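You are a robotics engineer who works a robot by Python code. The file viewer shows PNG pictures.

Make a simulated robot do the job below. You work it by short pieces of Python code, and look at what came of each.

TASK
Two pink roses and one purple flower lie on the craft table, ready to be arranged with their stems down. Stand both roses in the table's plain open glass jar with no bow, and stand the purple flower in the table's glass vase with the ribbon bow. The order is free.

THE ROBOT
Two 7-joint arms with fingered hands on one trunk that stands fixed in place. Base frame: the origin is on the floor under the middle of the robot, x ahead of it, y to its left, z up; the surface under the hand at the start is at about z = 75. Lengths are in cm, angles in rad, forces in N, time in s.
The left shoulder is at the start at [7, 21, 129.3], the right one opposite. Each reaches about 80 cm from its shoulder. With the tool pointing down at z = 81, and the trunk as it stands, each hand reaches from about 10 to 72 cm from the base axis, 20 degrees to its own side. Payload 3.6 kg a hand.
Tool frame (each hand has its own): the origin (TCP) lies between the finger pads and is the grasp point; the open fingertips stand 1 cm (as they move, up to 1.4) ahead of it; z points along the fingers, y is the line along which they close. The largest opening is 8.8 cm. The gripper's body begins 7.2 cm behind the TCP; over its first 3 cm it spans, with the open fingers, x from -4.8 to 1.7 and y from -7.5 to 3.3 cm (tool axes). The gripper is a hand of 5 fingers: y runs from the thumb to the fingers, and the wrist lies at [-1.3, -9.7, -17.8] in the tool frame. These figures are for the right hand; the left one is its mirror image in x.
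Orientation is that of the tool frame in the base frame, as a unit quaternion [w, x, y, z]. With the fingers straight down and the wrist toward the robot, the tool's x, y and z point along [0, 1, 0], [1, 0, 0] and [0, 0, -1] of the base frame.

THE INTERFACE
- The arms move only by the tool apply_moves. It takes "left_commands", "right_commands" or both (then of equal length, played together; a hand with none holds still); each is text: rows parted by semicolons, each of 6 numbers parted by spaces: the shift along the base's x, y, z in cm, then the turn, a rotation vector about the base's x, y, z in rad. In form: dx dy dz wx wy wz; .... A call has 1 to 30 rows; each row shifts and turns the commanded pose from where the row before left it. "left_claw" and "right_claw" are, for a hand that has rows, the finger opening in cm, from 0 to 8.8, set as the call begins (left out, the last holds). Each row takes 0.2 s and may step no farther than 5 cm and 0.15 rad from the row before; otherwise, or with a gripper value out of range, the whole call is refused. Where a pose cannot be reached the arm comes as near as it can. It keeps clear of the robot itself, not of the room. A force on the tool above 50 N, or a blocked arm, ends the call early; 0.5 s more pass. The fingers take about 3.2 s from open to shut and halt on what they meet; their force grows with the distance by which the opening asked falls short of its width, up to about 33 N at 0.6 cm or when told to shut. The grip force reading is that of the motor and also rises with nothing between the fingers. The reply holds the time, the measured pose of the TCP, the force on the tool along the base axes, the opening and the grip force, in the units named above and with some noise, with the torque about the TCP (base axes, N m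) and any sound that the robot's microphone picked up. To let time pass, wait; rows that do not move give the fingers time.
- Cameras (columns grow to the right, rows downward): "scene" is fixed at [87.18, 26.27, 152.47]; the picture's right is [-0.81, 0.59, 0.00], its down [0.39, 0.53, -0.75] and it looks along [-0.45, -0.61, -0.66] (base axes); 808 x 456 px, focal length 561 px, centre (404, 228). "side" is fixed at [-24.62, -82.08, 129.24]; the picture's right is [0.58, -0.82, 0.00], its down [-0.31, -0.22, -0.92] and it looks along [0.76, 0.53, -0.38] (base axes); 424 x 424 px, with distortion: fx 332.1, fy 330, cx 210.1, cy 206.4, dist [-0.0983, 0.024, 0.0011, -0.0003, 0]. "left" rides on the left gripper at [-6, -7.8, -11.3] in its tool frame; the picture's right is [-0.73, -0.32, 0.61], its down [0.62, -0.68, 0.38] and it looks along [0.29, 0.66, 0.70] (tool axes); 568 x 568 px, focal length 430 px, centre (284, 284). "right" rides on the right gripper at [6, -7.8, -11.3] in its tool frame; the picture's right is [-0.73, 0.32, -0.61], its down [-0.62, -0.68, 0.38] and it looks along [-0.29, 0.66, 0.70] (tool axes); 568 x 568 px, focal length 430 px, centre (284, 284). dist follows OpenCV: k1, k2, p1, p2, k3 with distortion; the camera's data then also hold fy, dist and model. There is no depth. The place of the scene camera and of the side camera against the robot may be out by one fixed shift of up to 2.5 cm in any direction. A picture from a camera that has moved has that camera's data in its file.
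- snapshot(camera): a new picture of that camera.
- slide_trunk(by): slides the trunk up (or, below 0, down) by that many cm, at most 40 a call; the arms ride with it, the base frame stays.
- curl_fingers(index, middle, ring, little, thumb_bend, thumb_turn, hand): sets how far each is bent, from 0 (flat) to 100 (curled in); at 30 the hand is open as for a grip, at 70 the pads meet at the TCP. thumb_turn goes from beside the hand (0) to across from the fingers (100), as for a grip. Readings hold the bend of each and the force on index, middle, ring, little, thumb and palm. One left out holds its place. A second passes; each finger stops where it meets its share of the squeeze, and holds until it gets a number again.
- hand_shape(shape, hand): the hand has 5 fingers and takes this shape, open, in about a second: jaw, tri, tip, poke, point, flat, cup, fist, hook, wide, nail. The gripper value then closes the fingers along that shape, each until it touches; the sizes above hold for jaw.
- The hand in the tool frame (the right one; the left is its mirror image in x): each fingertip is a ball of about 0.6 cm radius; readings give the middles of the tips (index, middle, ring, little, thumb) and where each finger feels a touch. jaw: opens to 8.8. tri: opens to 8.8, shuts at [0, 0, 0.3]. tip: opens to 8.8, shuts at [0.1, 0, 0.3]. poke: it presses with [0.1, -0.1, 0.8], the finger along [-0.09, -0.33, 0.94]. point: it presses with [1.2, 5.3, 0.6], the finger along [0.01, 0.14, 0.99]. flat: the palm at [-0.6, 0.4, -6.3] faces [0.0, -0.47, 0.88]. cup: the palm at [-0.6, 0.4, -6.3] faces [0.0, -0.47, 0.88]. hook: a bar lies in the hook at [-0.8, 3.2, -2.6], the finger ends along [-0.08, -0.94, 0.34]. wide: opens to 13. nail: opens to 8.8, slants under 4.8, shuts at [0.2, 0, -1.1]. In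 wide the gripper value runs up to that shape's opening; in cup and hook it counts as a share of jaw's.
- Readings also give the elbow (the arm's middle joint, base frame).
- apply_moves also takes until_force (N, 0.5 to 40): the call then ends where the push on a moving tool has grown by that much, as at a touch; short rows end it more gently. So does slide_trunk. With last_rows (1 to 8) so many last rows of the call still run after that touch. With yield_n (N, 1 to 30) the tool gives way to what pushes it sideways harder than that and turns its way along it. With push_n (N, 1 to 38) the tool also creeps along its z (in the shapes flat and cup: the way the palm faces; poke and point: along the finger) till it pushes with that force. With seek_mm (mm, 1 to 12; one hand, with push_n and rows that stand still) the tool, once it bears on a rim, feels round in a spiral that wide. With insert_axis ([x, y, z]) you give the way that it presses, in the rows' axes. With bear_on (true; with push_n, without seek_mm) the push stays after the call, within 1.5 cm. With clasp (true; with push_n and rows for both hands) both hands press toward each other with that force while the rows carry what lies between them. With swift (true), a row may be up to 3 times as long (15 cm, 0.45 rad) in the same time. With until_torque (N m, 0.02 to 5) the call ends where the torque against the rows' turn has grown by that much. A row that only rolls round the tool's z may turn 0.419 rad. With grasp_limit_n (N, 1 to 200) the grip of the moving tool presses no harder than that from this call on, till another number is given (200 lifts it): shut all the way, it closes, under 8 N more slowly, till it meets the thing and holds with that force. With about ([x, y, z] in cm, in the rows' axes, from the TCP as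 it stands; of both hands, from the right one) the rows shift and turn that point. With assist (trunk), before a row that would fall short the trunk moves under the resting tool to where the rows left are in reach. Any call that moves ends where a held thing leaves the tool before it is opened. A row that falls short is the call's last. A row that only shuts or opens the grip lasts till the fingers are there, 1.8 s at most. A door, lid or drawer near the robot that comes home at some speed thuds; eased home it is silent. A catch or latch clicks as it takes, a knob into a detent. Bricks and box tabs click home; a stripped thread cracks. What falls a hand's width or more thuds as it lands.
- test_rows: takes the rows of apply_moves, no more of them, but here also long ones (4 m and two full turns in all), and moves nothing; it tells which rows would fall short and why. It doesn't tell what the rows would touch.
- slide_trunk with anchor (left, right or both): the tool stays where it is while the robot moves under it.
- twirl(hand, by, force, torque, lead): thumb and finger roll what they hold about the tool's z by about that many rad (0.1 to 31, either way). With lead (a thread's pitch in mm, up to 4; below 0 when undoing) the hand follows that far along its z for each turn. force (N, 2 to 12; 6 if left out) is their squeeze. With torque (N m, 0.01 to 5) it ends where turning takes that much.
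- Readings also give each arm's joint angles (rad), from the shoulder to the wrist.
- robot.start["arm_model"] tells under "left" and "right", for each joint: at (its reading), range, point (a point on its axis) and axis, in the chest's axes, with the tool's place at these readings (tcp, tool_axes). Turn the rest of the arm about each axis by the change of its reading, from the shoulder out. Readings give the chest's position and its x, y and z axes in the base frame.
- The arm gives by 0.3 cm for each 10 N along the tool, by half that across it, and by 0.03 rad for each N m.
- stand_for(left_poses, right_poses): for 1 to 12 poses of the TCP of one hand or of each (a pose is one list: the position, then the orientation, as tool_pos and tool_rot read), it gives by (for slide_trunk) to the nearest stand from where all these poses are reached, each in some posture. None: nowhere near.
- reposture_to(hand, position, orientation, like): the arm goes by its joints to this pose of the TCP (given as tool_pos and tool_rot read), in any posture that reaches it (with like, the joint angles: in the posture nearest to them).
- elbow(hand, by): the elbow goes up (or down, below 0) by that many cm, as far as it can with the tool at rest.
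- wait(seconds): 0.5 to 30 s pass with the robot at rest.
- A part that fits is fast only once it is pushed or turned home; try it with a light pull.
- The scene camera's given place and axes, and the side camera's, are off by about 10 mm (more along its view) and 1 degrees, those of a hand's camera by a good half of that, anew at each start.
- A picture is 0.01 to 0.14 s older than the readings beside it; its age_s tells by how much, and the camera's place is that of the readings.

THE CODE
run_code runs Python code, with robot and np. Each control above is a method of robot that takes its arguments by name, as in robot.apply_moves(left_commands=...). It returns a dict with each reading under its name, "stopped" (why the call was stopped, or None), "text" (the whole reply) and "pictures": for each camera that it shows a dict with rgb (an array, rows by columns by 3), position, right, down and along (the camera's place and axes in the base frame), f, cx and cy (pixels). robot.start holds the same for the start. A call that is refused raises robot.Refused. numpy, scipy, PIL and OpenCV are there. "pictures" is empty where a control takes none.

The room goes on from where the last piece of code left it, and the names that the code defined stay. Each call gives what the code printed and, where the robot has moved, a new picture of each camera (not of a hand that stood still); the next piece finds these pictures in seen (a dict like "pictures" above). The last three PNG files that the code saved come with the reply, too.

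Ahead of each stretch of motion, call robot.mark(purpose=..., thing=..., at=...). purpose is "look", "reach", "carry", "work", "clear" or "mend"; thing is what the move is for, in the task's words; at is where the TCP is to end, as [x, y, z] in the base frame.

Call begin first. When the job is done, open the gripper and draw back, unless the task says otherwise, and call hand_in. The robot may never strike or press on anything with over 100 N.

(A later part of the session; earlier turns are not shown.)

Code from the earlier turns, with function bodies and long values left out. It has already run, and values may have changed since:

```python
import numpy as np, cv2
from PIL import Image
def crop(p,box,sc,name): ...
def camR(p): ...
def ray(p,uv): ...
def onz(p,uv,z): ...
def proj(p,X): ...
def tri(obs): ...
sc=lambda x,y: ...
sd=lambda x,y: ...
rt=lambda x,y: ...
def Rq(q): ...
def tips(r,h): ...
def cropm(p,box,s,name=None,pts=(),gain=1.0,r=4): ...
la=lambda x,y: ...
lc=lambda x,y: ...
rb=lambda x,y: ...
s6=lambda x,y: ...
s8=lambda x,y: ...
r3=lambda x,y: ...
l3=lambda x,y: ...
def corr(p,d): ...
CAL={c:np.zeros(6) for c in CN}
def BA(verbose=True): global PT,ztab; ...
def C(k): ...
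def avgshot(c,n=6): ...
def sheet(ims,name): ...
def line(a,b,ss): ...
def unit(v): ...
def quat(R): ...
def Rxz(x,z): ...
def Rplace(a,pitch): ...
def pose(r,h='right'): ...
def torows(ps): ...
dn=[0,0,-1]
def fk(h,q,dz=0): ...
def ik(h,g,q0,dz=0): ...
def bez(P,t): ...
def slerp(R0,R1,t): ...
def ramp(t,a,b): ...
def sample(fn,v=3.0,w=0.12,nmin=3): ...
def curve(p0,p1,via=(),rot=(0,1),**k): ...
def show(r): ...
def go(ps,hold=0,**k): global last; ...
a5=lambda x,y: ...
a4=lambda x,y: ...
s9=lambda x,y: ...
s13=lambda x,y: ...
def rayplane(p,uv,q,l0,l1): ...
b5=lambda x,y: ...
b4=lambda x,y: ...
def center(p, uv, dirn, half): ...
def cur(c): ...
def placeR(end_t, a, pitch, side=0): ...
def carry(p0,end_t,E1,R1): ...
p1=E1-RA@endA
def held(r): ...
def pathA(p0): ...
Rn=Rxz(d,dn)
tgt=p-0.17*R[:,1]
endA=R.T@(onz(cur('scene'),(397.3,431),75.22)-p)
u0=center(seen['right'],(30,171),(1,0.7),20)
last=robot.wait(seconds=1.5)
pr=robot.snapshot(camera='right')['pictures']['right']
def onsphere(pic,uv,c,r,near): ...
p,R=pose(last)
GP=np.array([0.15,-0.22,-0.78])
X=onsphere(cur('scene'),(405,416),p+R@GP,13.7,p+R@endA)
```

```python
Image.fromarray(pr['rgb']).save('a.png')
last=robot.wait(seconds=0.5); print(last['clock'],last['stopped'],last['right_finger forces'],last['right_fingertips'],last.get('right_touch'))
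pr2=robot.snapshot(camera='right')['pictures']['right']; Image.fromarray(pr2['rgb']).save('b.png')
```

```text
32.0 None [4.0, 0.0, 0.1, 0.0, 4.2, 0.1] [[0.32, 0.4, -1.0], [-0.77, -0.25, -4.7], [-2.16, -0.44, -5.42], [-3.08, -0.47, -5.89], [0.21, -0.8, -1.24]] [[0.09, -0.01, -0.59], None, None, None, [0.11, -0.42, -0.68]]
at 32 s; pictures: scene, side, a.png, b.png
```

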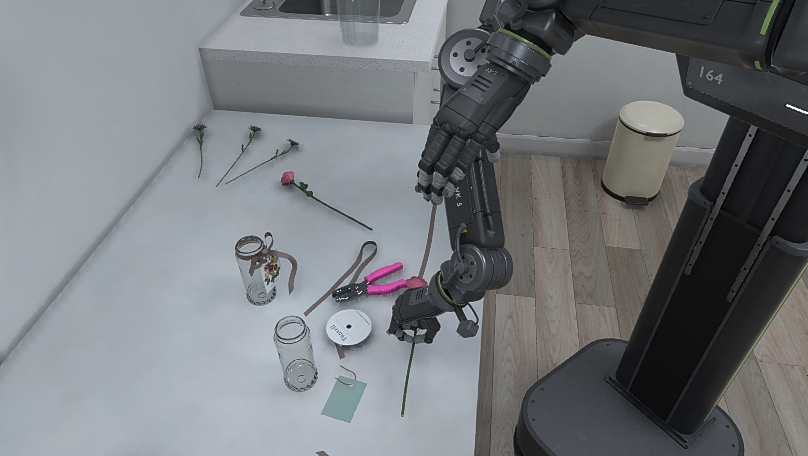

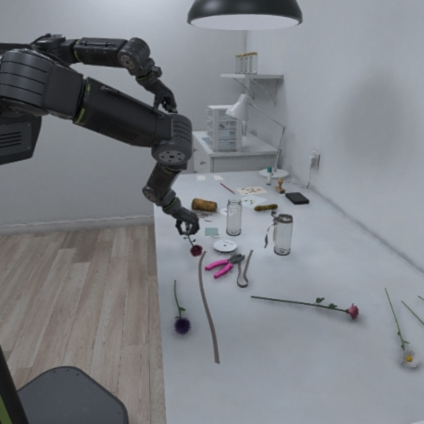

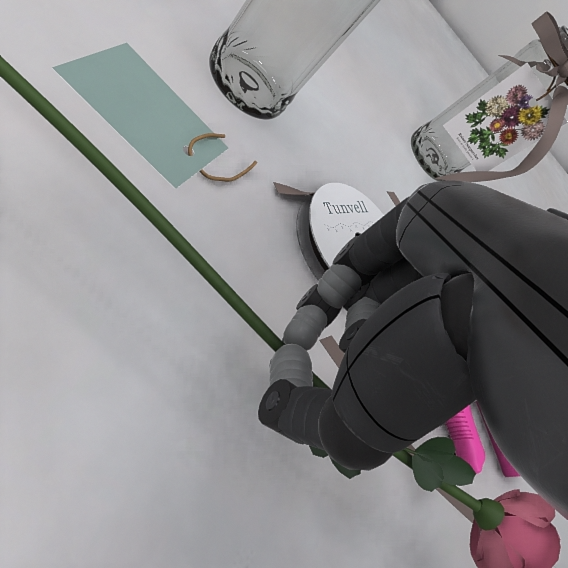

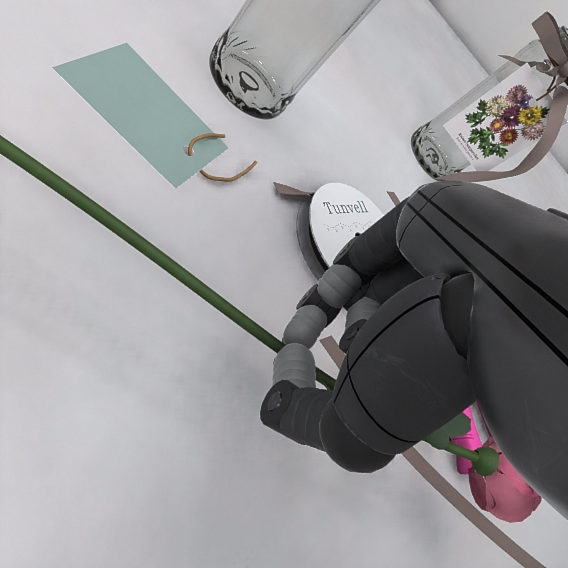

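```python
def stemrow(pic,col=20):
    a=pic['rgb'][:330,col-2:col+3].astype(float).mean(1); m=(a[:,1]>a[:,0]+8)&(a[:,1]>a[:,2]+12)&(a[:,0]<100)
    return round(float(np.where(m)[0].mean()),1) if m.any() else None
for i in range(6):
    last=robot.wait(seconds=0.5)
    print(last['clock'],stemrow(robot.snapshot(camera='right')['pictures']['right']),last['right_finger_force'],last['right_finger forces'][0::4],last['right_fingertips'][0::4],last.get('right_touch',[None]*5)[0::4])
```

```text
34.8 106.5 5.1 [4.7, 4.8] [[0.32, 0.4, -1.0], [0.08, -0.74, -1.19]] [[0.06, 0.0, -0.52], [-0.03, -0.43, -0.53]]
35.5 231.0 4.4 [0.1, 0.0] [[0.39, 0.17, -1.08], [0.2, -0.65, -1.21]] [None, None]
36.1 228.5 3.1 [0.1, 0.0] [[0.39, 0.17, -1.08], [0.2, -0.65, -1.21]] [None, None]
36.8 228.5 3.5 [0.0, 0.0] [[0.34, 0.18, -1.13], [0.2, -0.65, -1.21]] [None, None]
37.4 228.5 3.1 [0.1, 0.1] [[0.34, 0.18, -1.13], [0.2, -0.65, -1.21]] [None, None]
38.1 228.5 2.8 [0.0, 0.1] [[0.34, 0.18, -1.13], [0.2, -0.65, -1.21]] [None, None]
at 38 s; pictures: scene, side
```

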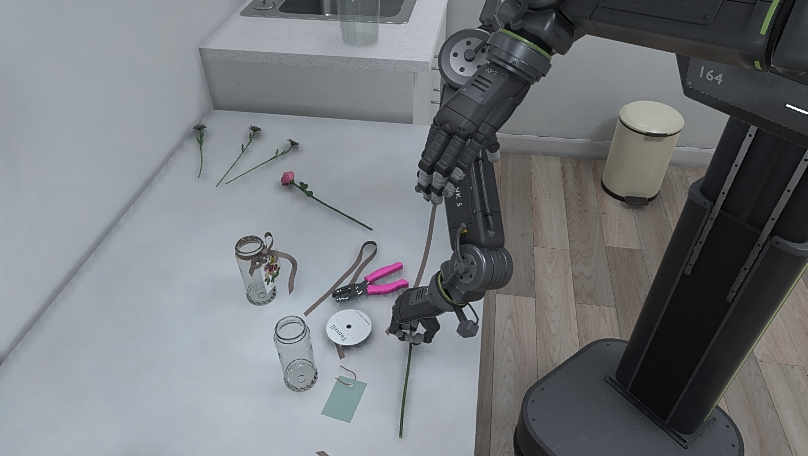

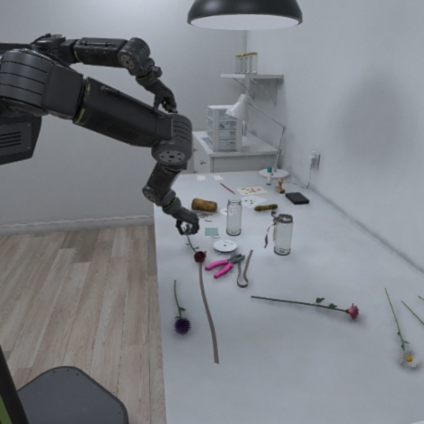

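```python
cr=corr(avgshot('right',6),CAL['right']); c6=corr(avgshot('scene',6),CAL['scene']); d6=corr(avgshot('side',6),CAL['side']); p,R=pose(last)
pts=[PT[k] for k in('t_tag1','t_tag2','t_tag3','t_tag4','cord1','cord2')]
cropm(cr,(0,0,568,568),3,'a.png',pts,1.3)
sheet([cropm(c6,(375,270,450,445),7,None,[],1.3),cropm(d6,(170,215,230,290),14,None,[],1.4)],'b.png')
```

```text
at 42 s; pictures: a.png, b.png
```

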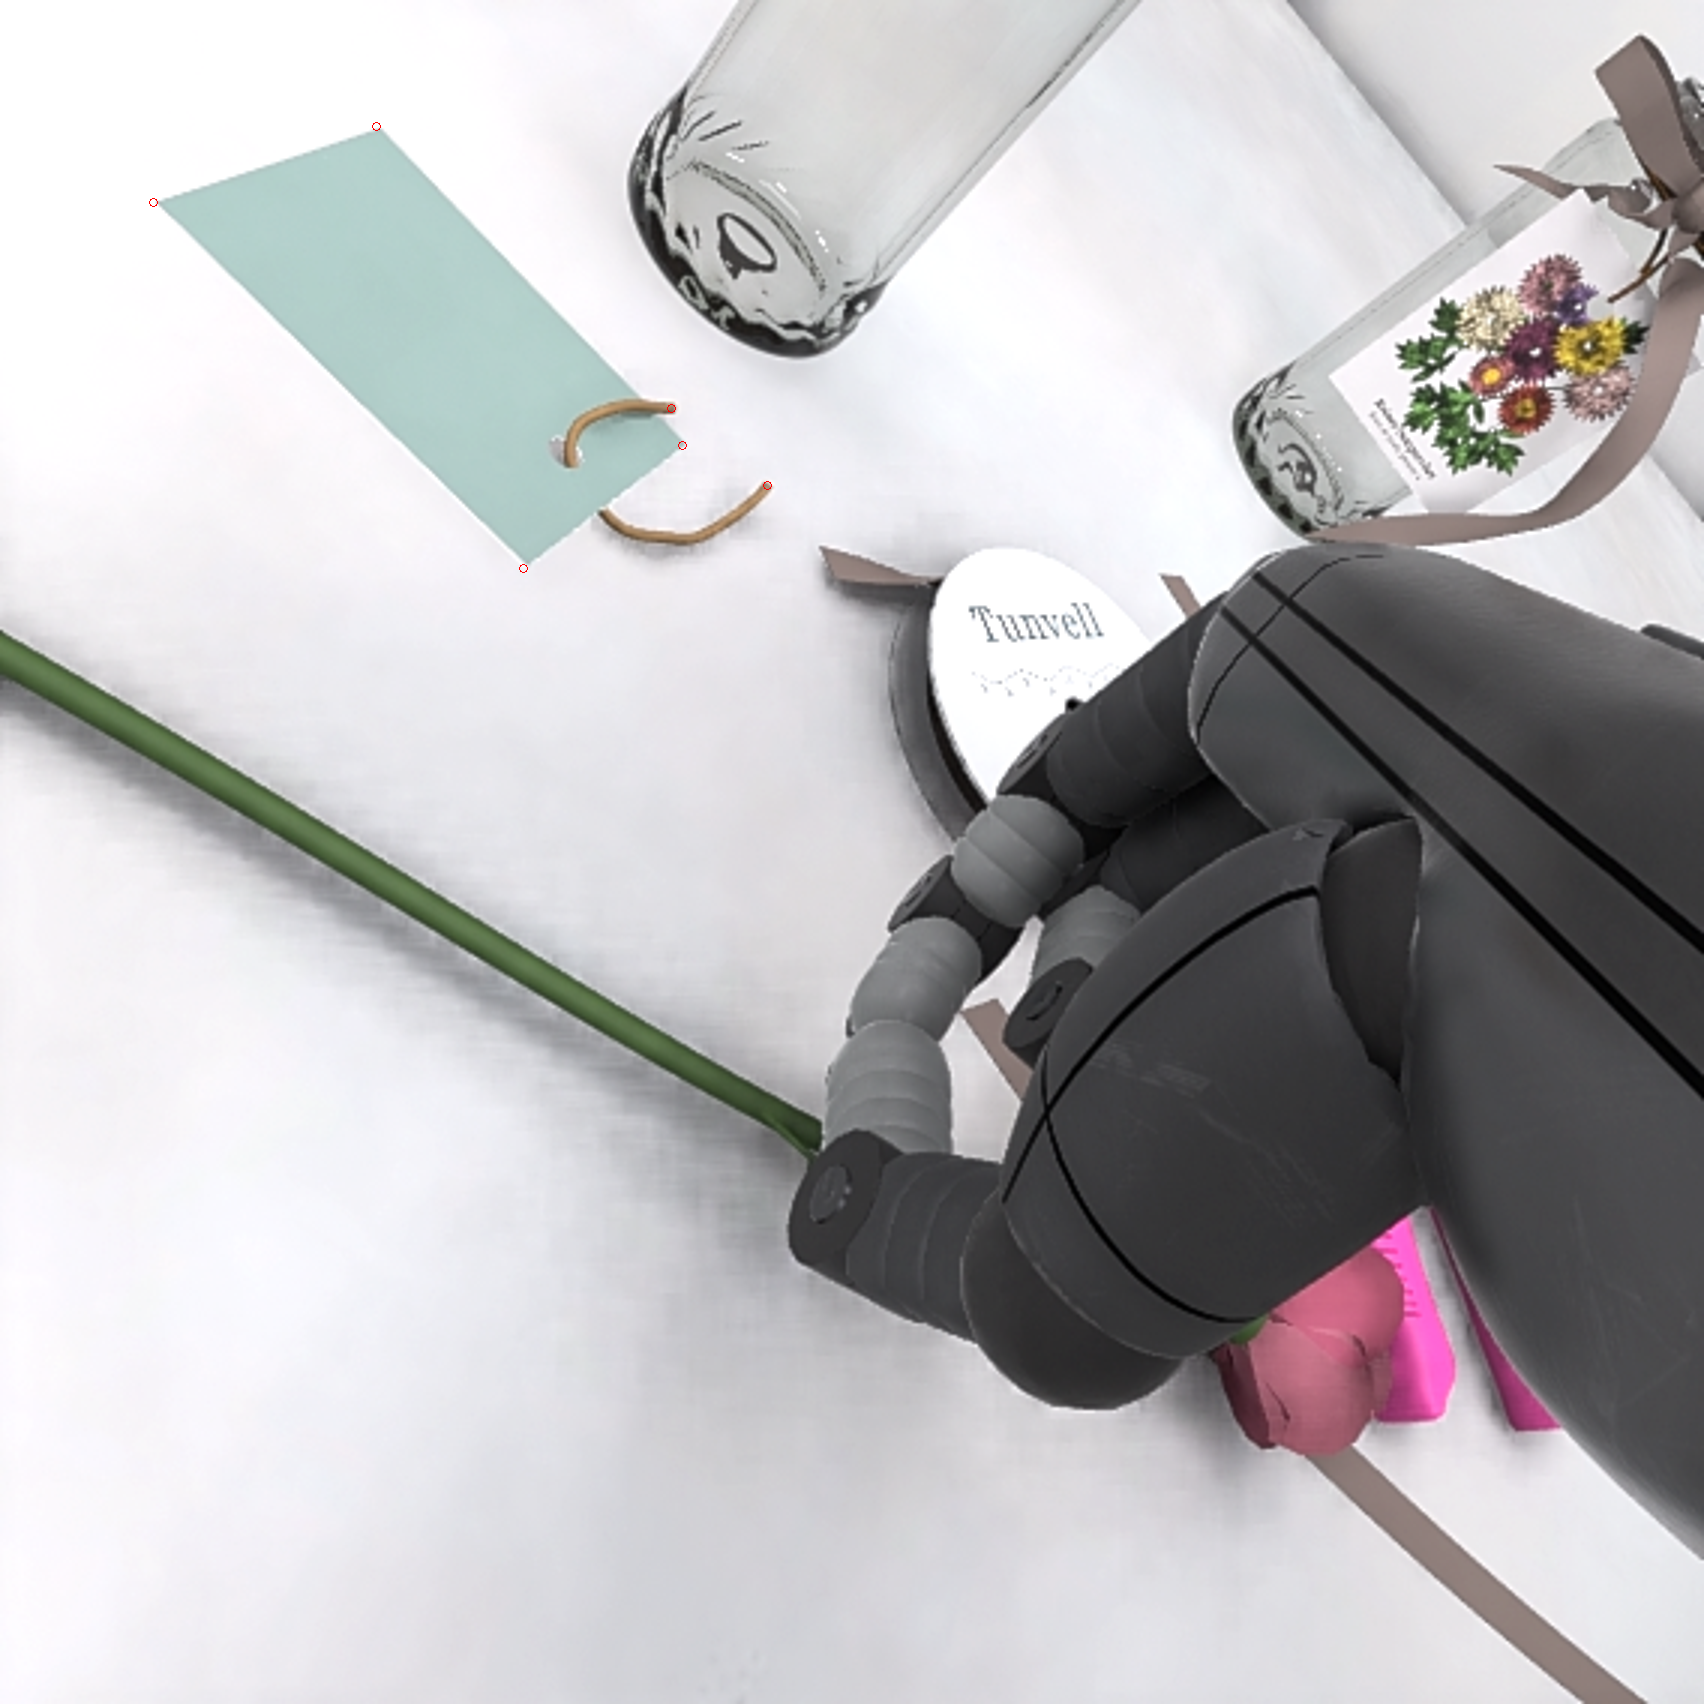

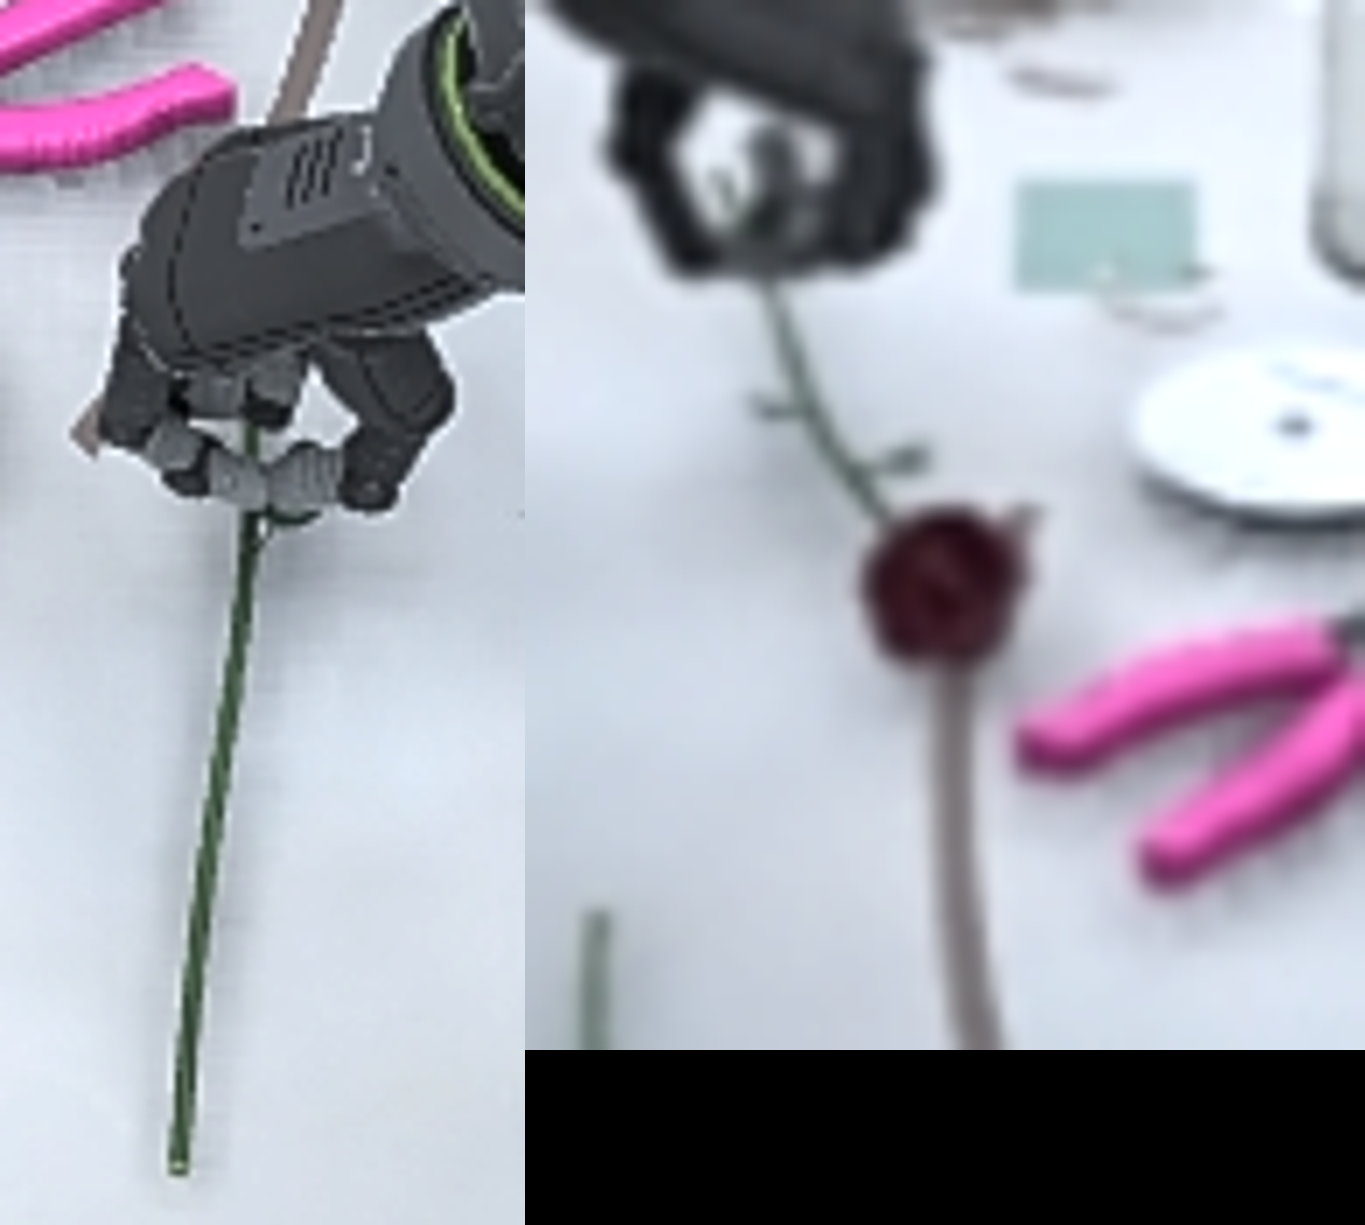

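```python
def trace(pic,cols,y0,y1):
    out=[]
    for c in cols:
        a=pic['rgb'][y0:y1,c].astype(float); g=(a[:,1]-a[:,2])/(a[:,1]+10); m=g>0.17
        if m.any(): out.append((c+.5,y0+.5+np.where(m)[0].mean()))
    return np.array(out)
def stem3d(pic,uvs,q,tr,zs=np.arange(74.5,78,0.01)):
    f=np.poly1d(np.polyfit(tr[:,0],tr[:,1],2)); out=[]
    for u in uvs:
        Xs=[onz(pic,u,z) for z in zs]; e=[abs(f(proj(q,X)[0])-proj(q,X)[1]) for X in Xs]; out.append(Xs[int(np.argmin(e))])
    return np.array(out)
tr=trace(cr,range(2,245,6),190,400)
uvs=[center(c6,(375+x/7,270+y/7),(0.12,-1),5)[0] for x,y in[(192,1000),(203,900),(217,800),(231,700),(238,640),(243,580)]]
eA=onz(c6,(375+178/7,270+1168/7),75.23)
SA=stem3d(c6,uvs,cr,tr)
for X in SA: print(round(np.linalg.norm(X-eA),1),X)
hA=tri([(cr,(1310/3,1345/3)),(d6,(170+(944-525)/14,215+587/14))]); print(eA,hA)
for x,y,z in[(250,530,76.15),(252,440,76.3)]:
    X=onz(c6,(375+x/7,270+y/7),z); print(round(np.linalg.norm(X-eA),1),X,(proj(d6,X)-[170,215])*14+[525,0])
print('ribbon end',onz(c6,(375+82/7,270+447/7),75.05),onz(cr,(980/3,1005/3),75.05))
```

```text
3.6 [ 61.28 -11.35  75.86]
6.0 [ 59.67 -13.14  75.94]
8.5 [ 57.99 -14.93  76.1 ]
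11.0 [ 56.22 -16.74  76.31]
12.6 [ 55.12 -17.88  76.41]
14.3 [ 53.99 -19.14  76.41]
[63.63 -8.69 75.23] (array([ 47.42, -28.26,  77.07]), [0.03, 0.03])
15.9 [ 52.93 -20.4   76.15] [817.71 424.19]
18.5 [ 51.34 -22.43  76.3 ] [844.35 469.76]
ribbon end [ 54.25 -25.57  75.05] [ 54.42 -25.75  75.05]
at 42 s; pictures: none, as the robot has not moved
```

```python
q1=onz(c6,uvs[-2],75.97); q2=onz(c6,uvs[-1],76.07); q3=onz(c6,(375+250/7,270+530/7),76.17)
d=unit([*(q1-q3)[:2],0]); Rg=Rxz(d,dn); tgt=np.array([*q2[:2],76.02]); print(tgt,d)
robot.mark(purpose='mend',thing='pink rose',at=[float(v) for v in tgt])
last=robot.hand_shape(shape='tri',hand='right')
go(curve(pose(last),(tgt+[0,0,1.0],Rg),v=0.2),right_claw=2.2)
go(curve(pose(last),(tgt-[0,0,0.05],Rg),v=0.3),until_force=1.5)
```

```text
[ 53.85 -19.34  76.02] [0.66 0.75 0.  ]
stopped: None
clock: 45.8
left_tool_pos: [53.43, -10.75, 117.59]
right_tool_pos: [53.81, -19.28, 77.07]
right_tool_rot: [0.0, 0.913, 0.407, -0.002]
right_wrist_force: [-0.4, 0.2, -0.1]
right_moment: [-0.01, 0.0, 0.0]
right_grip_width: 2.3
right_finger_force: 0.1
right_shape: tri
right_bend: [60.0, 60.0, 95.0, 96.0, 59.0, 100.0]
right_finger forces: [0.0, 0.1, 0.0, 0.0, 0.0, 0.0]
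right_fingertips: [[0.71, 1.65, 0.35], [-0.8, 1.7, 0.4], [-2.08, -0.63, -4.58], [-3.08, -0.74, -5.11], [0.01, -1.75, 0.16]]
right_joint angles: [1.117, 0.4, -2.059, 1.243, 0.585, -1.117, 2.206]
right_elbow: [32.64, -30.45, 115.3]
right joints allow a turn about the tool's z of: [1.047, -2.269]
trunk travel left (down, up): [-82.8, 11.2]
chest position: [0.35, -0.12, 129.13]
stopped: None
clock: 47.4
left_tool_pos: [53.43, -10.75, 117.59]
right_tool_pos: [53.9, -19.25, 76.02]
right_tool_rot: [0.002, 0.911, 0.412, 0.003]
right_wrist_force: [-0.6, 0.4, 1.3]
right_moment: [0.02, -0.01, 0.0]
right_grip_width: 2.3
right_finger_force: 0.1
right_shape: tri
right_bend: [60.0, 60.0, 95.0, 96.0, 59.0, 100.0]
right_finger forces: [0.1, 0.0, 0.0, 0.0, 0.6, 0.0]
right_fingertips: [[0.71, 1.65, 0.35], [-0.8, 1.7, 0.4], [-2.08, -0.63, -4.58], [-3.08, -0.74, -5.11], [0.01, -1.75, 0.16]]
right_touch: [-, -, -, -, [0.36, -2.04, 0.97]]
right_joint angles: [1.093, 0.386, -2.059, 1.204, 0.56, -1.089, 2.211]
right_elbow: [32.52, -30.32, 114.41]
right joints allow a turn about the tool's z of: [0.873, -2.269]
trunk travel left (down, up): [-82.8, 11.2]
chest position: [0.34, -0.12, 129.13]
at 48 s; pictures: scene, right, side
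```

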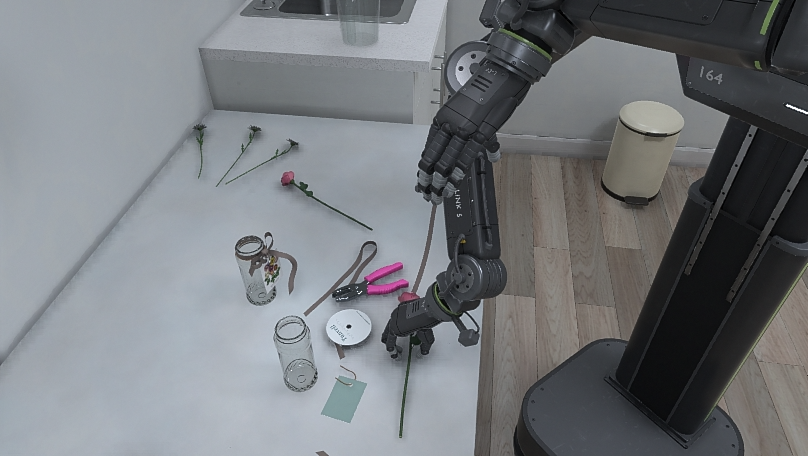

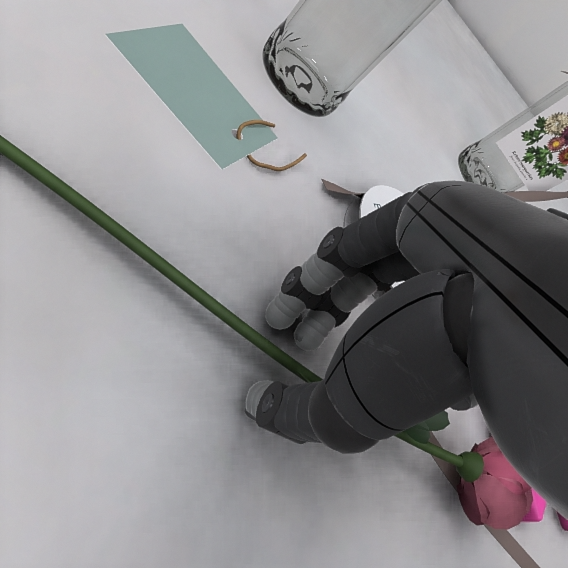

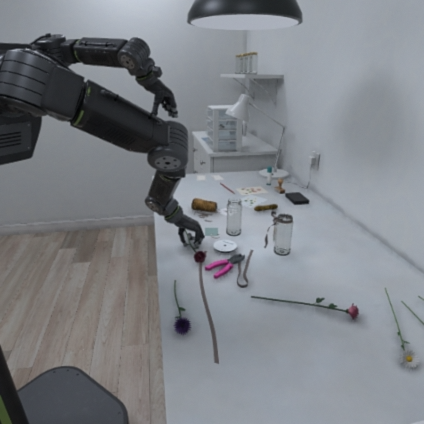

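```python
robot.mark(purpose='mend',thing='pink rose',at=[float(v) for v in last['right_tool_pos']])
last=robot.apply_moves(right_commands='0 0 0 0 0 0; 0 0 0 0 0 0',right_claw=0,grasp_limit_n=6); show(last)
```

```text
stopped: None
clock: 50.0
left_tool_pos: [53.43, -10.75, 117.59]
right_tool_pos: [53.88, -19.24, 76.01]
right_tool_rot: [0.002, 0.911, 0.412, 0.003]
right_wrist_force: [-0.6, -0.2, 0.5]
right_mean force: [-0.1, 0.07, 1.0]
right_moment: [-0.02, 0.01, 0.03]
right_grip_width: 0.0
right_finger_force: 6.1
right_shape: tri
right_bend: [71.0, 72.0, 99.0, 100.0, 70.0, 100.0]
right_finger forces: [0.0, 0.1, 0.0, 0.0, 0.1, 0.0]
right_fingertips: [[0.73, 0.1, 0.4], [-0.82, 0.14, 0.42], [-2.05, -0.6, -5.19], [-2.99, -0.61, -5.63], [-0.09, -0.48, 0.1]]
right_joint angles: [1.093, 0.386, -2.059, 1.203, 0.562, -1.089, 2.211]
right_elbow: [32.52, -30.32, 114.41]
right joints allow a turn about the tool's z of: [0.873, -2.269]
trunk travel left (down, up): [-82.8, 11.2]
chest position: [0.34, -0.11, 129.13]
at 50 s; pictures: scene, right, side
```

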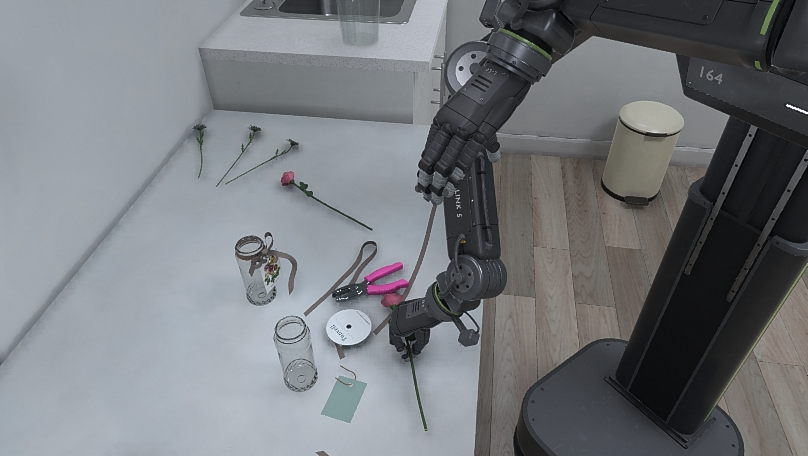

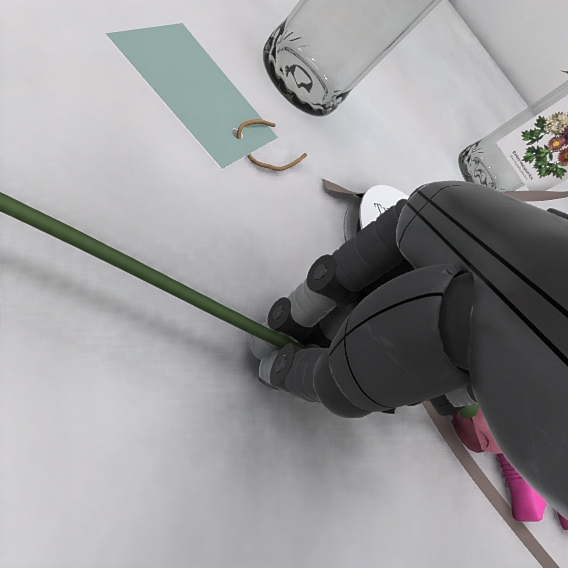

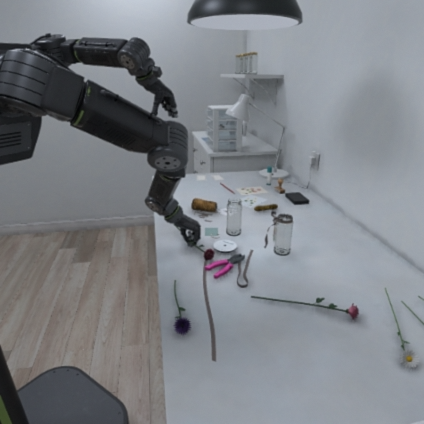

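```python
c7=cur('scene'); d7=cur('side'); cr=cur('right')
sheet([cropm(c7,(360,260,445,440),7,None,[],1.3),cropm(d7,(165,215,240,370),8,None,[],1.4)],'a.png')
# 2D model of the stem in the nail pinch: force that pulls it back in, against its offset from the ball centres
def side_force(yy,o,r,nail,k,rs=0.23):
    F=np.zeros(2)
    for c,rr,kk in[((0,0),r,k),(nail,0.0,2*k)]:
        v=np.array([yy-c[0],o-c[1]]); n=np.linalg.norm(v); F+=kk*max(rr+rs-n,0)*v/n
    return F
for F in(1,1.5,2,3,4.5):
    row=[]
    for o in np.arange(0.1,0.66,0.05):
        tot=0
        for r,nail,do in[(0.54,(0.47,0.48),-0.08),(0.72,(0.58,0.64),0.08)]:
            for yy in np.arange(1.1,0.1,-0.002):
                f=side_force(yy,o+do,r,nail,25)
                if f[0]>=F: break
            tot+=f[1]
        row.append(tot)
    print(F,np.array(row))
print('ribbon ends before',onz(C('scene0'),(400.5,336),75.05),onz(C('side0'),(219.8,362.7),75.05),'now',onz(c7,(376,333),75.05),onz(d7,(213.5,360.5),75.05))
```

```text
1 [ 0.24  0.37  0.51  0.64  0.78  0.97  1.14 -0.29 -0.61 -0.1   0.43  1.02]
1.5 [ 0.36  0.56  0.77  1.    1.24  1.49  1.38 -0.51 -0.99 -0.16  0.64  1.57]
2 [ 0.49  0.77  1.05  1.36  1.68  2.06  1.04 -0.8  -1.42 -0.22  0.89  2.28]
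3 [ 0.77  1.2   1.67  2.16  2.69  3.31  0.21 -1.5  -1.77 -0.37  1.51  4.23]
4.5 [ 1.25  1.98  2.75  3.6   4.59  3.77  8.64 -3.39 -2.5  -0.64  2.86  9.97]
ribbon ends before [ 52.61 -23.76  75.05] [ 18.46 -54.71  75.05] now [ 55.64 -26.84  75.05] [ 18.2  -53.33  75.05]
at 50 s; pictures: a.png
```

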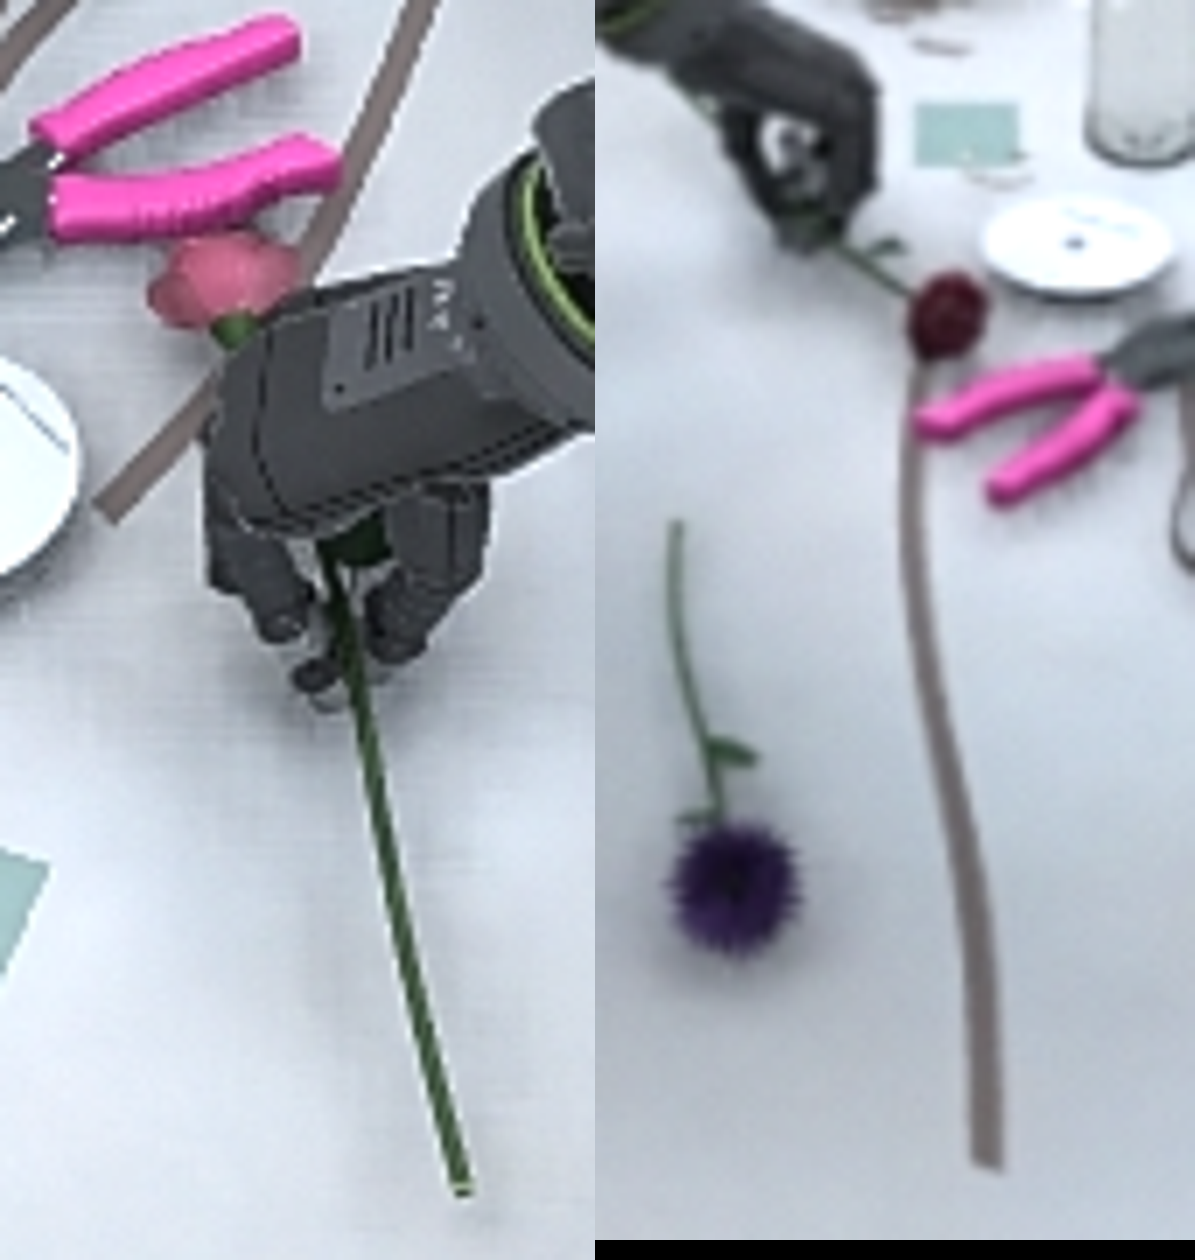

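```python
p,R=pose(last)
hA=tri([(c7,(360+225/7,260+282/7)),(d7,(165+(948-595)/8,215+315/8))])[0]; print(hA)
d=unit([*(p-hA)[:2],0]); Rg=Rxz(d,dn); tgt=p-d*4.0-0.3*Rg[:,1]; tgt[2]=79.6; print(d,tgt)
robot.mark(purpose='mend',thing='pink rose',at=[float(v) for v in tgt])
ps=[(p,R)]*4+curve((p,R),(tgt,Rg),via=[p+[0,0,3.5]],rot=(0.3,1),v=1.2)
go(ps,right_claw=2.6)
last=robot.hand_shape(shape='nail',hand='right')
```

```text
[ 50.09 -29.76  77.17]
[0.34 0.94 0.  ] [ 52.24 -22.9   79.6 ]
stopped: None
clock: 54.0
left_tool_pos: [53.43, -10.77, 117.6]
right_tool_pos: [52.15, -23.09, 79.56]
right_tool_rot: [0.0, 0.82, 0.573, 0.001]
right_wrist_force: [0.1, 0.2, -0.3]
right_moment: [0.0, 0.0, -0.01]
right_grip_width: 2.56
right_finger_force: 0.0
right_shape: tri
right_bend: [58.0, 58.0, 95.0, 96.0, 58.0, 100.0]
right_finger forces: [0.1, 0.0, 0.0, 0.1, 0.1, 0.1]
right_fingertips: [[0.7, 1.85, 0.28], [-0.81, 1.9, 0.34], [-2.07, -0.62, -4.7], [-3.1, -0.61, -5.24], [0.02, -1.92, 0.25]]
right_joint angles: [1.201, 0.648, -2.126, 1.51, 0.365, -0.916, 2.023]
right_elbow: [30.61, -37.67, 118.49]
right joints allow a turn about the tool's z of: [1.745, -2.269]
trunk travel left (down, up): [-82.8, 11.2]
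chest position: [0.35, -0.14, 129.33]
at 55 s; pictures: scene, right, side
```

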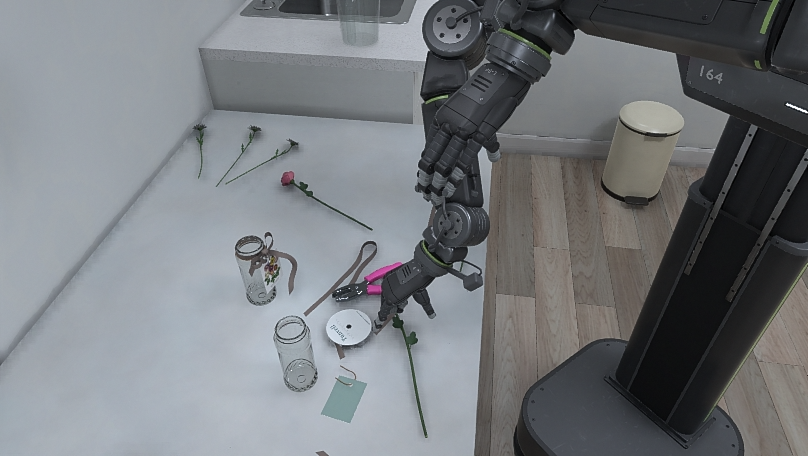

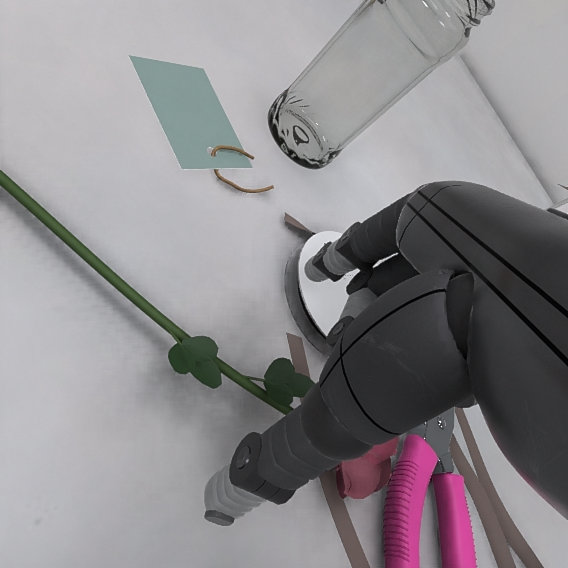

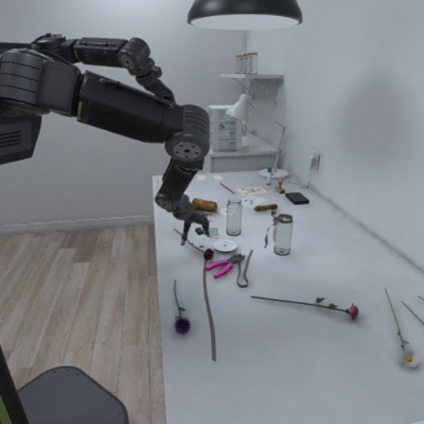

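```python
cr=corr(avgshot('right',6),CAL['right']); c8=corr(avgshot('scene',6),CAL['scene']); d8=corr(avgshot('side',6),CAL['side']); p,R=pose(last)
pts=[PT[k] for k in('t_tag1','t_tag2','t_tag3','t_tag4','cord1','cord2')]
cropm(cr,(80,40,400,460),4,'a.png',pts,1.3)
sheet([cropm(c8,(370,295,440,445),9,None,[],1.3),cropm(d8,(168,220,218,270),16,None,[],1.4)],'b.png')
```

```text
at 59 s; pictures: a.png, b.png
```

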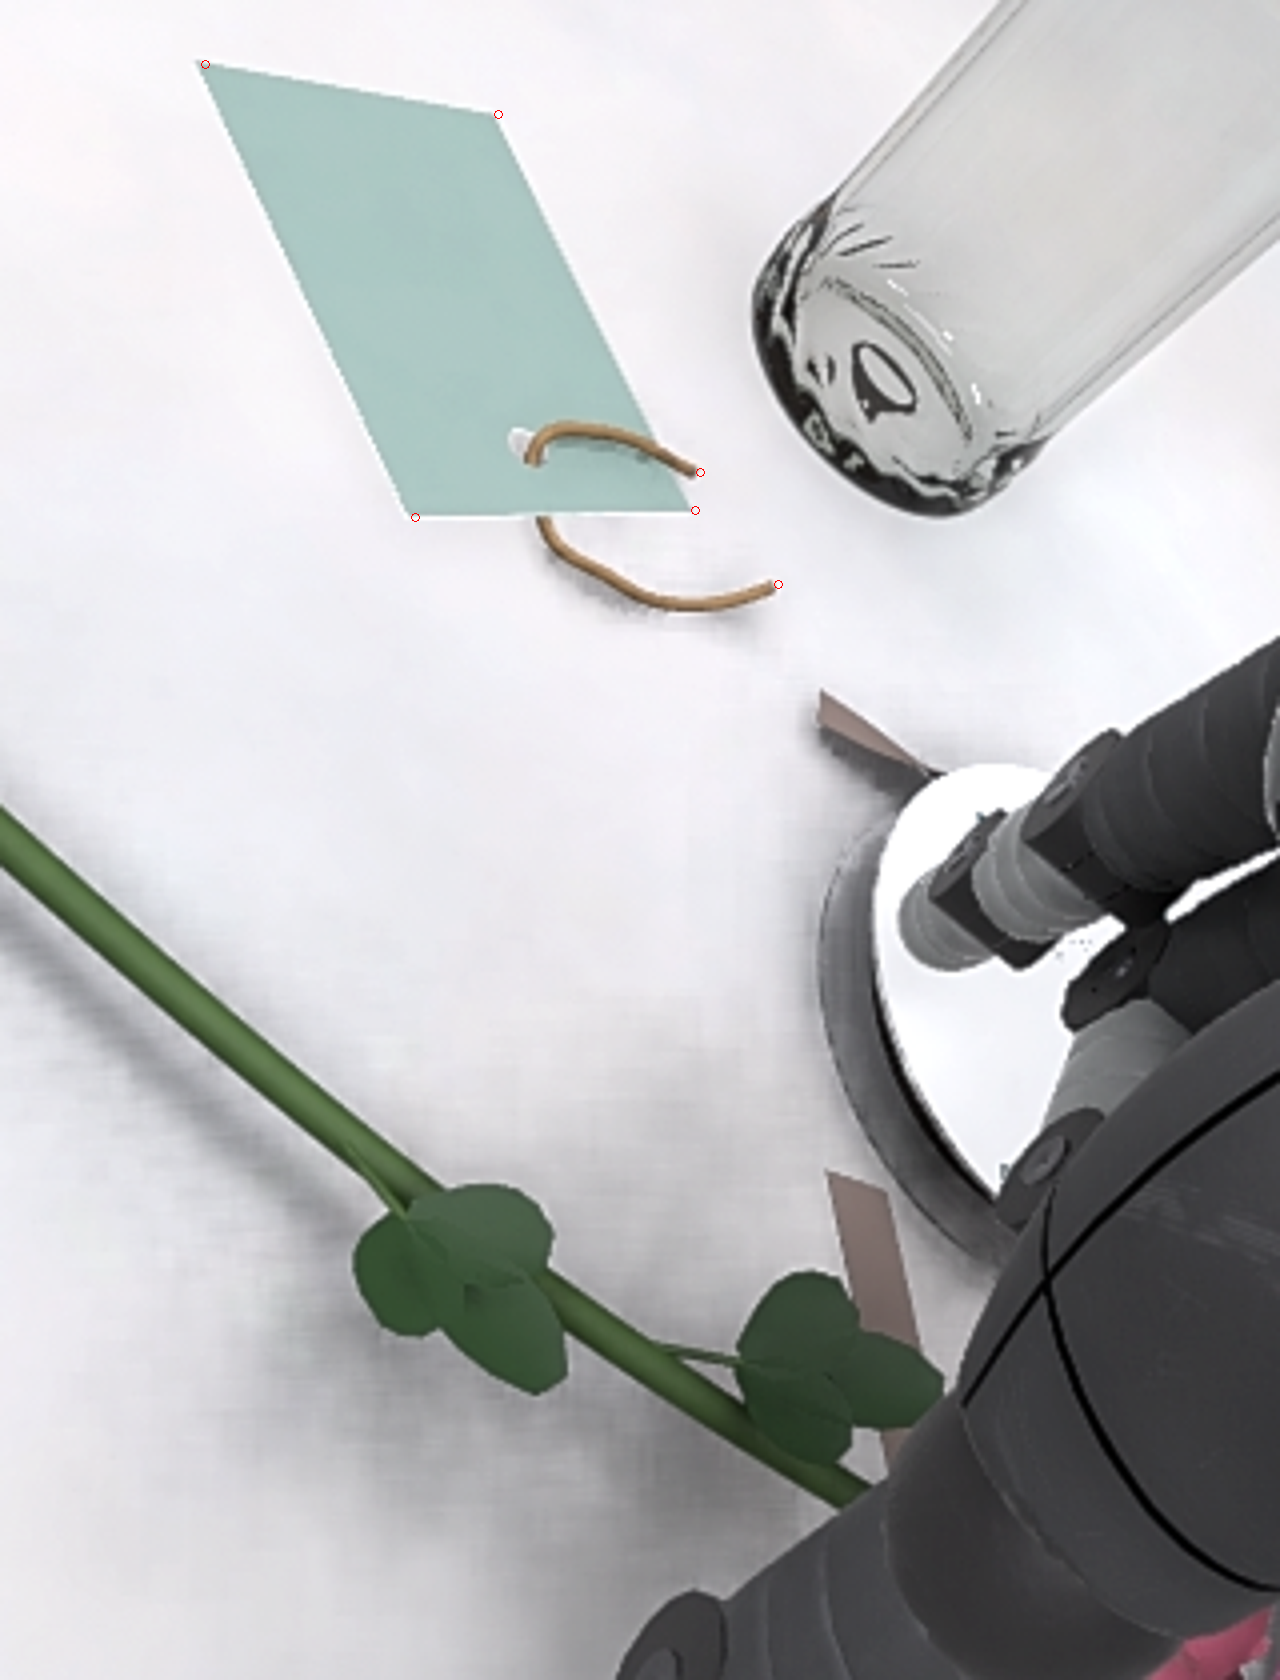

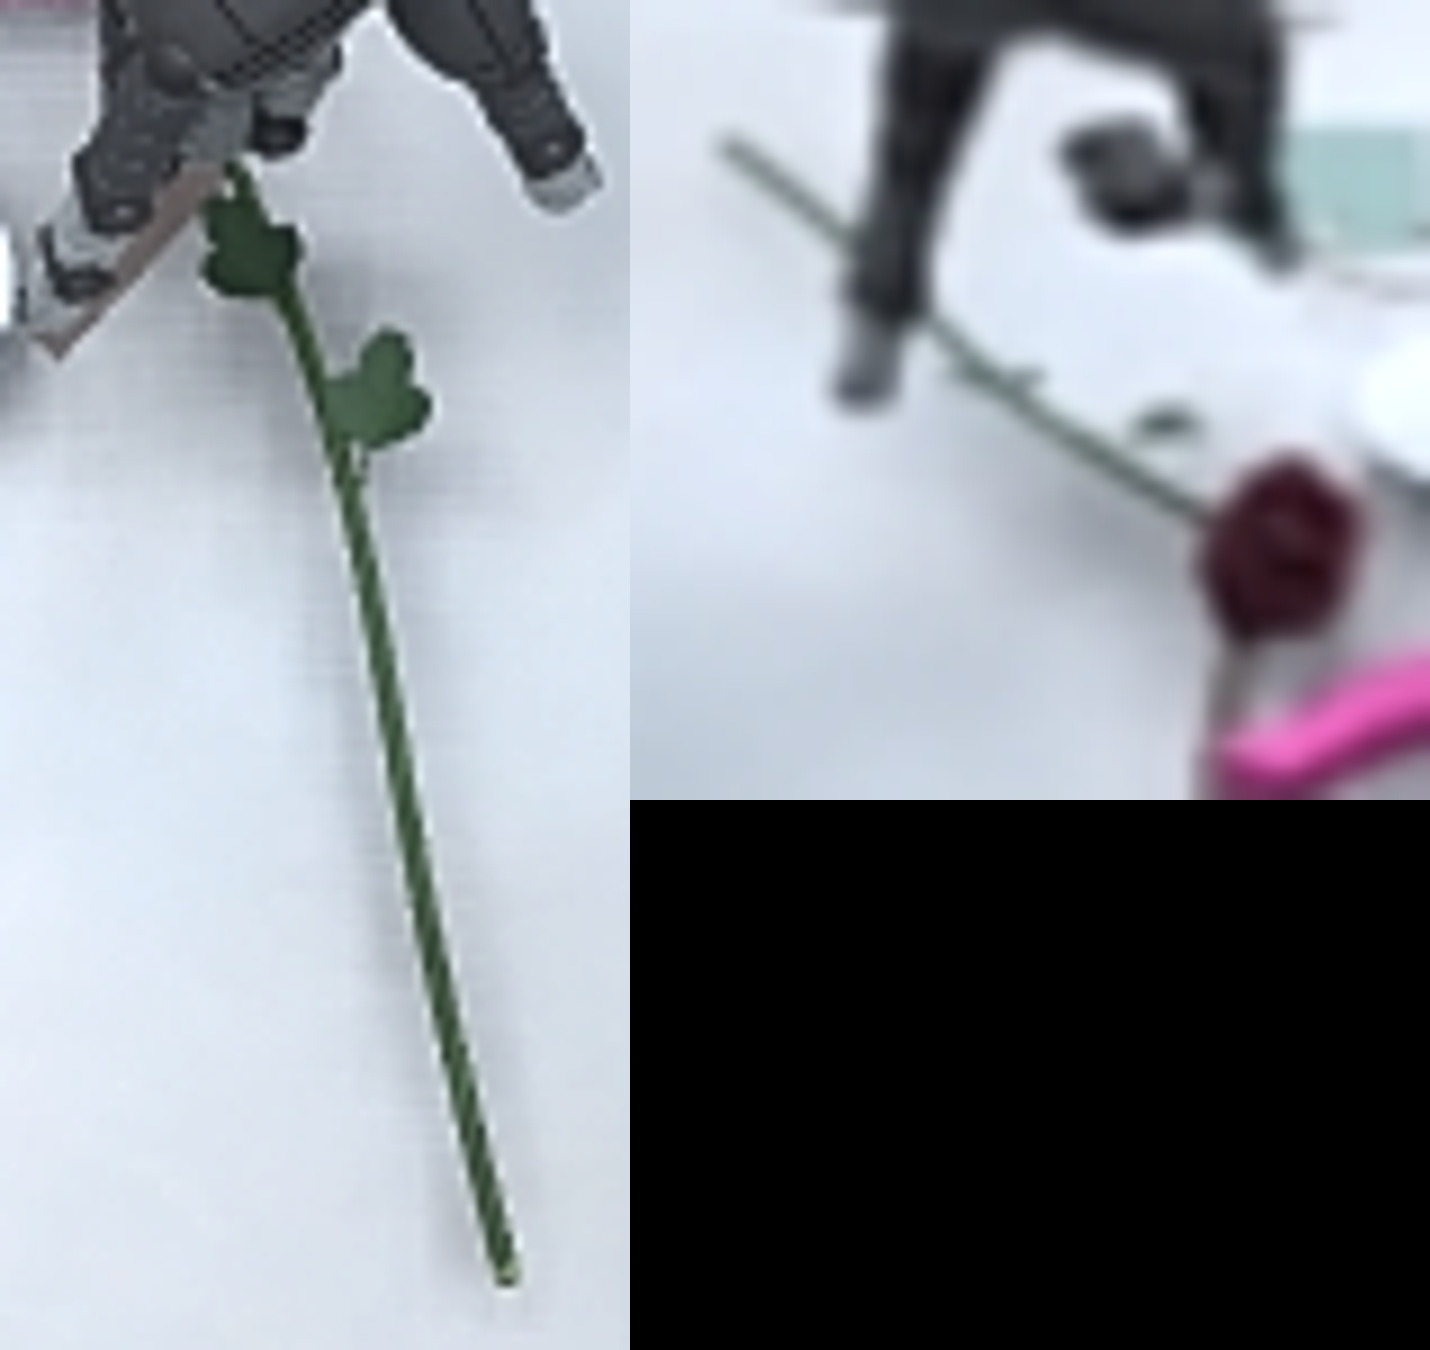

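```python
k4=lambda x,y:(80+x/4,40+y/4)
tr=np.vstack([trace(cr,range(20,162,6),150,400),[k4(590,1312),k4(640,1350),k4(720,1408),k4(840,1485)]])
uvs=[center(c8,(370+x/9,295+y/9),(-0.22,-1),4)[0] for x,y in[(486,1200),(440,1000),(405,800),(370,600),(357,530)]]+[(370+x/9,295+y/9) for x,y in[(332,435),(315,370),(303,335),(290,300)]]
SA=stem3d(c8,uvs,cr,tr,np.arange(74.5,79,0.01))
k16=lambda x,y:(168+(x-630)/16,220+y/16)
trs=np.array([center(d8,k16(x,y),(1,0.7),3.5)[0] for x,y in[(760,168),(800,203),(1060,432),(1085,448),(1130,476),(1170,502)]])
SA2=stem3d(c8,uvs,d8,trs,np.arange(74.5,79,0.01))
eA=tri([(c8,(370+508/9,295+1280/9)),(d8,k16(724,142))]); print(eA); eA=eA[0]
for X,Y in zip(SA,SA2): print(round(np.linalg.norm(X-eA),1),X,Y,R.T@(X-p))
print('leaf joint',tri([(c8,(370+356/9,295+497/9)),(cr,k4(355,1148))]),tri([(c8,(370+366/9,295+447/9)),(cr,k4(408,1215))]),'tip',tri([(c8,(370+392/9,295+328/9)),(cr,k4(540,1393))]))
```

```text
(array([60.57, -6.33, 75.24]), [0.02, 0.02])
1.7 [60.53 -6.98 76.82] [60.04 -7.57 75.44] [18.01  2.3   2.76]
4.9 [ 58.57 -10.73  75.9 ] [ 58.36 -11.01  75.32] [13.81  1.77  3.67]
8.9 [ 56.63 -14.33  75.69] [ 56.55 -14.43  75.5 ] [9.76 1.19 3.88]
13.0 [ 54.69 -17.89  75.98] [ 54.65 -17.96  75.87] [5.75 0.6  3.58]
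14.5 [ 54.04 -19.2   76.11] [ 53.99 -19.26  76.  ] [4.3  0.44 3.45]
16.6 [ 53.19 -21.12  76.24] [ 53.14 -21.19  76.13] [2.21 0.3  3.31]
18.0 [ 52.61 -22.43  76.39] [ 52.55 -22.52  76.25] [0.78 0.21 3.16]
18.8 [ 52.32 -23.2   76.43] [ 52.25 -23.3   76.28] [-0.05  0.21  3.12]
19.7 [ 52.04 -24.01  76.46] [ 51.97 -24.1   76.32] [-0.9   0.22  3.09]
leaf joint (array([ 53.64, -19.79,  76.17]), [0.02, 0.02]) (array([ 52.98, -20.32,  76.55]), [0.0, 0.0]) tip (array([ 51.35, -21.6 ,  77.44]), [0.08, 0.08])
at 59 s; pictures: none, as the robot has not moved
```

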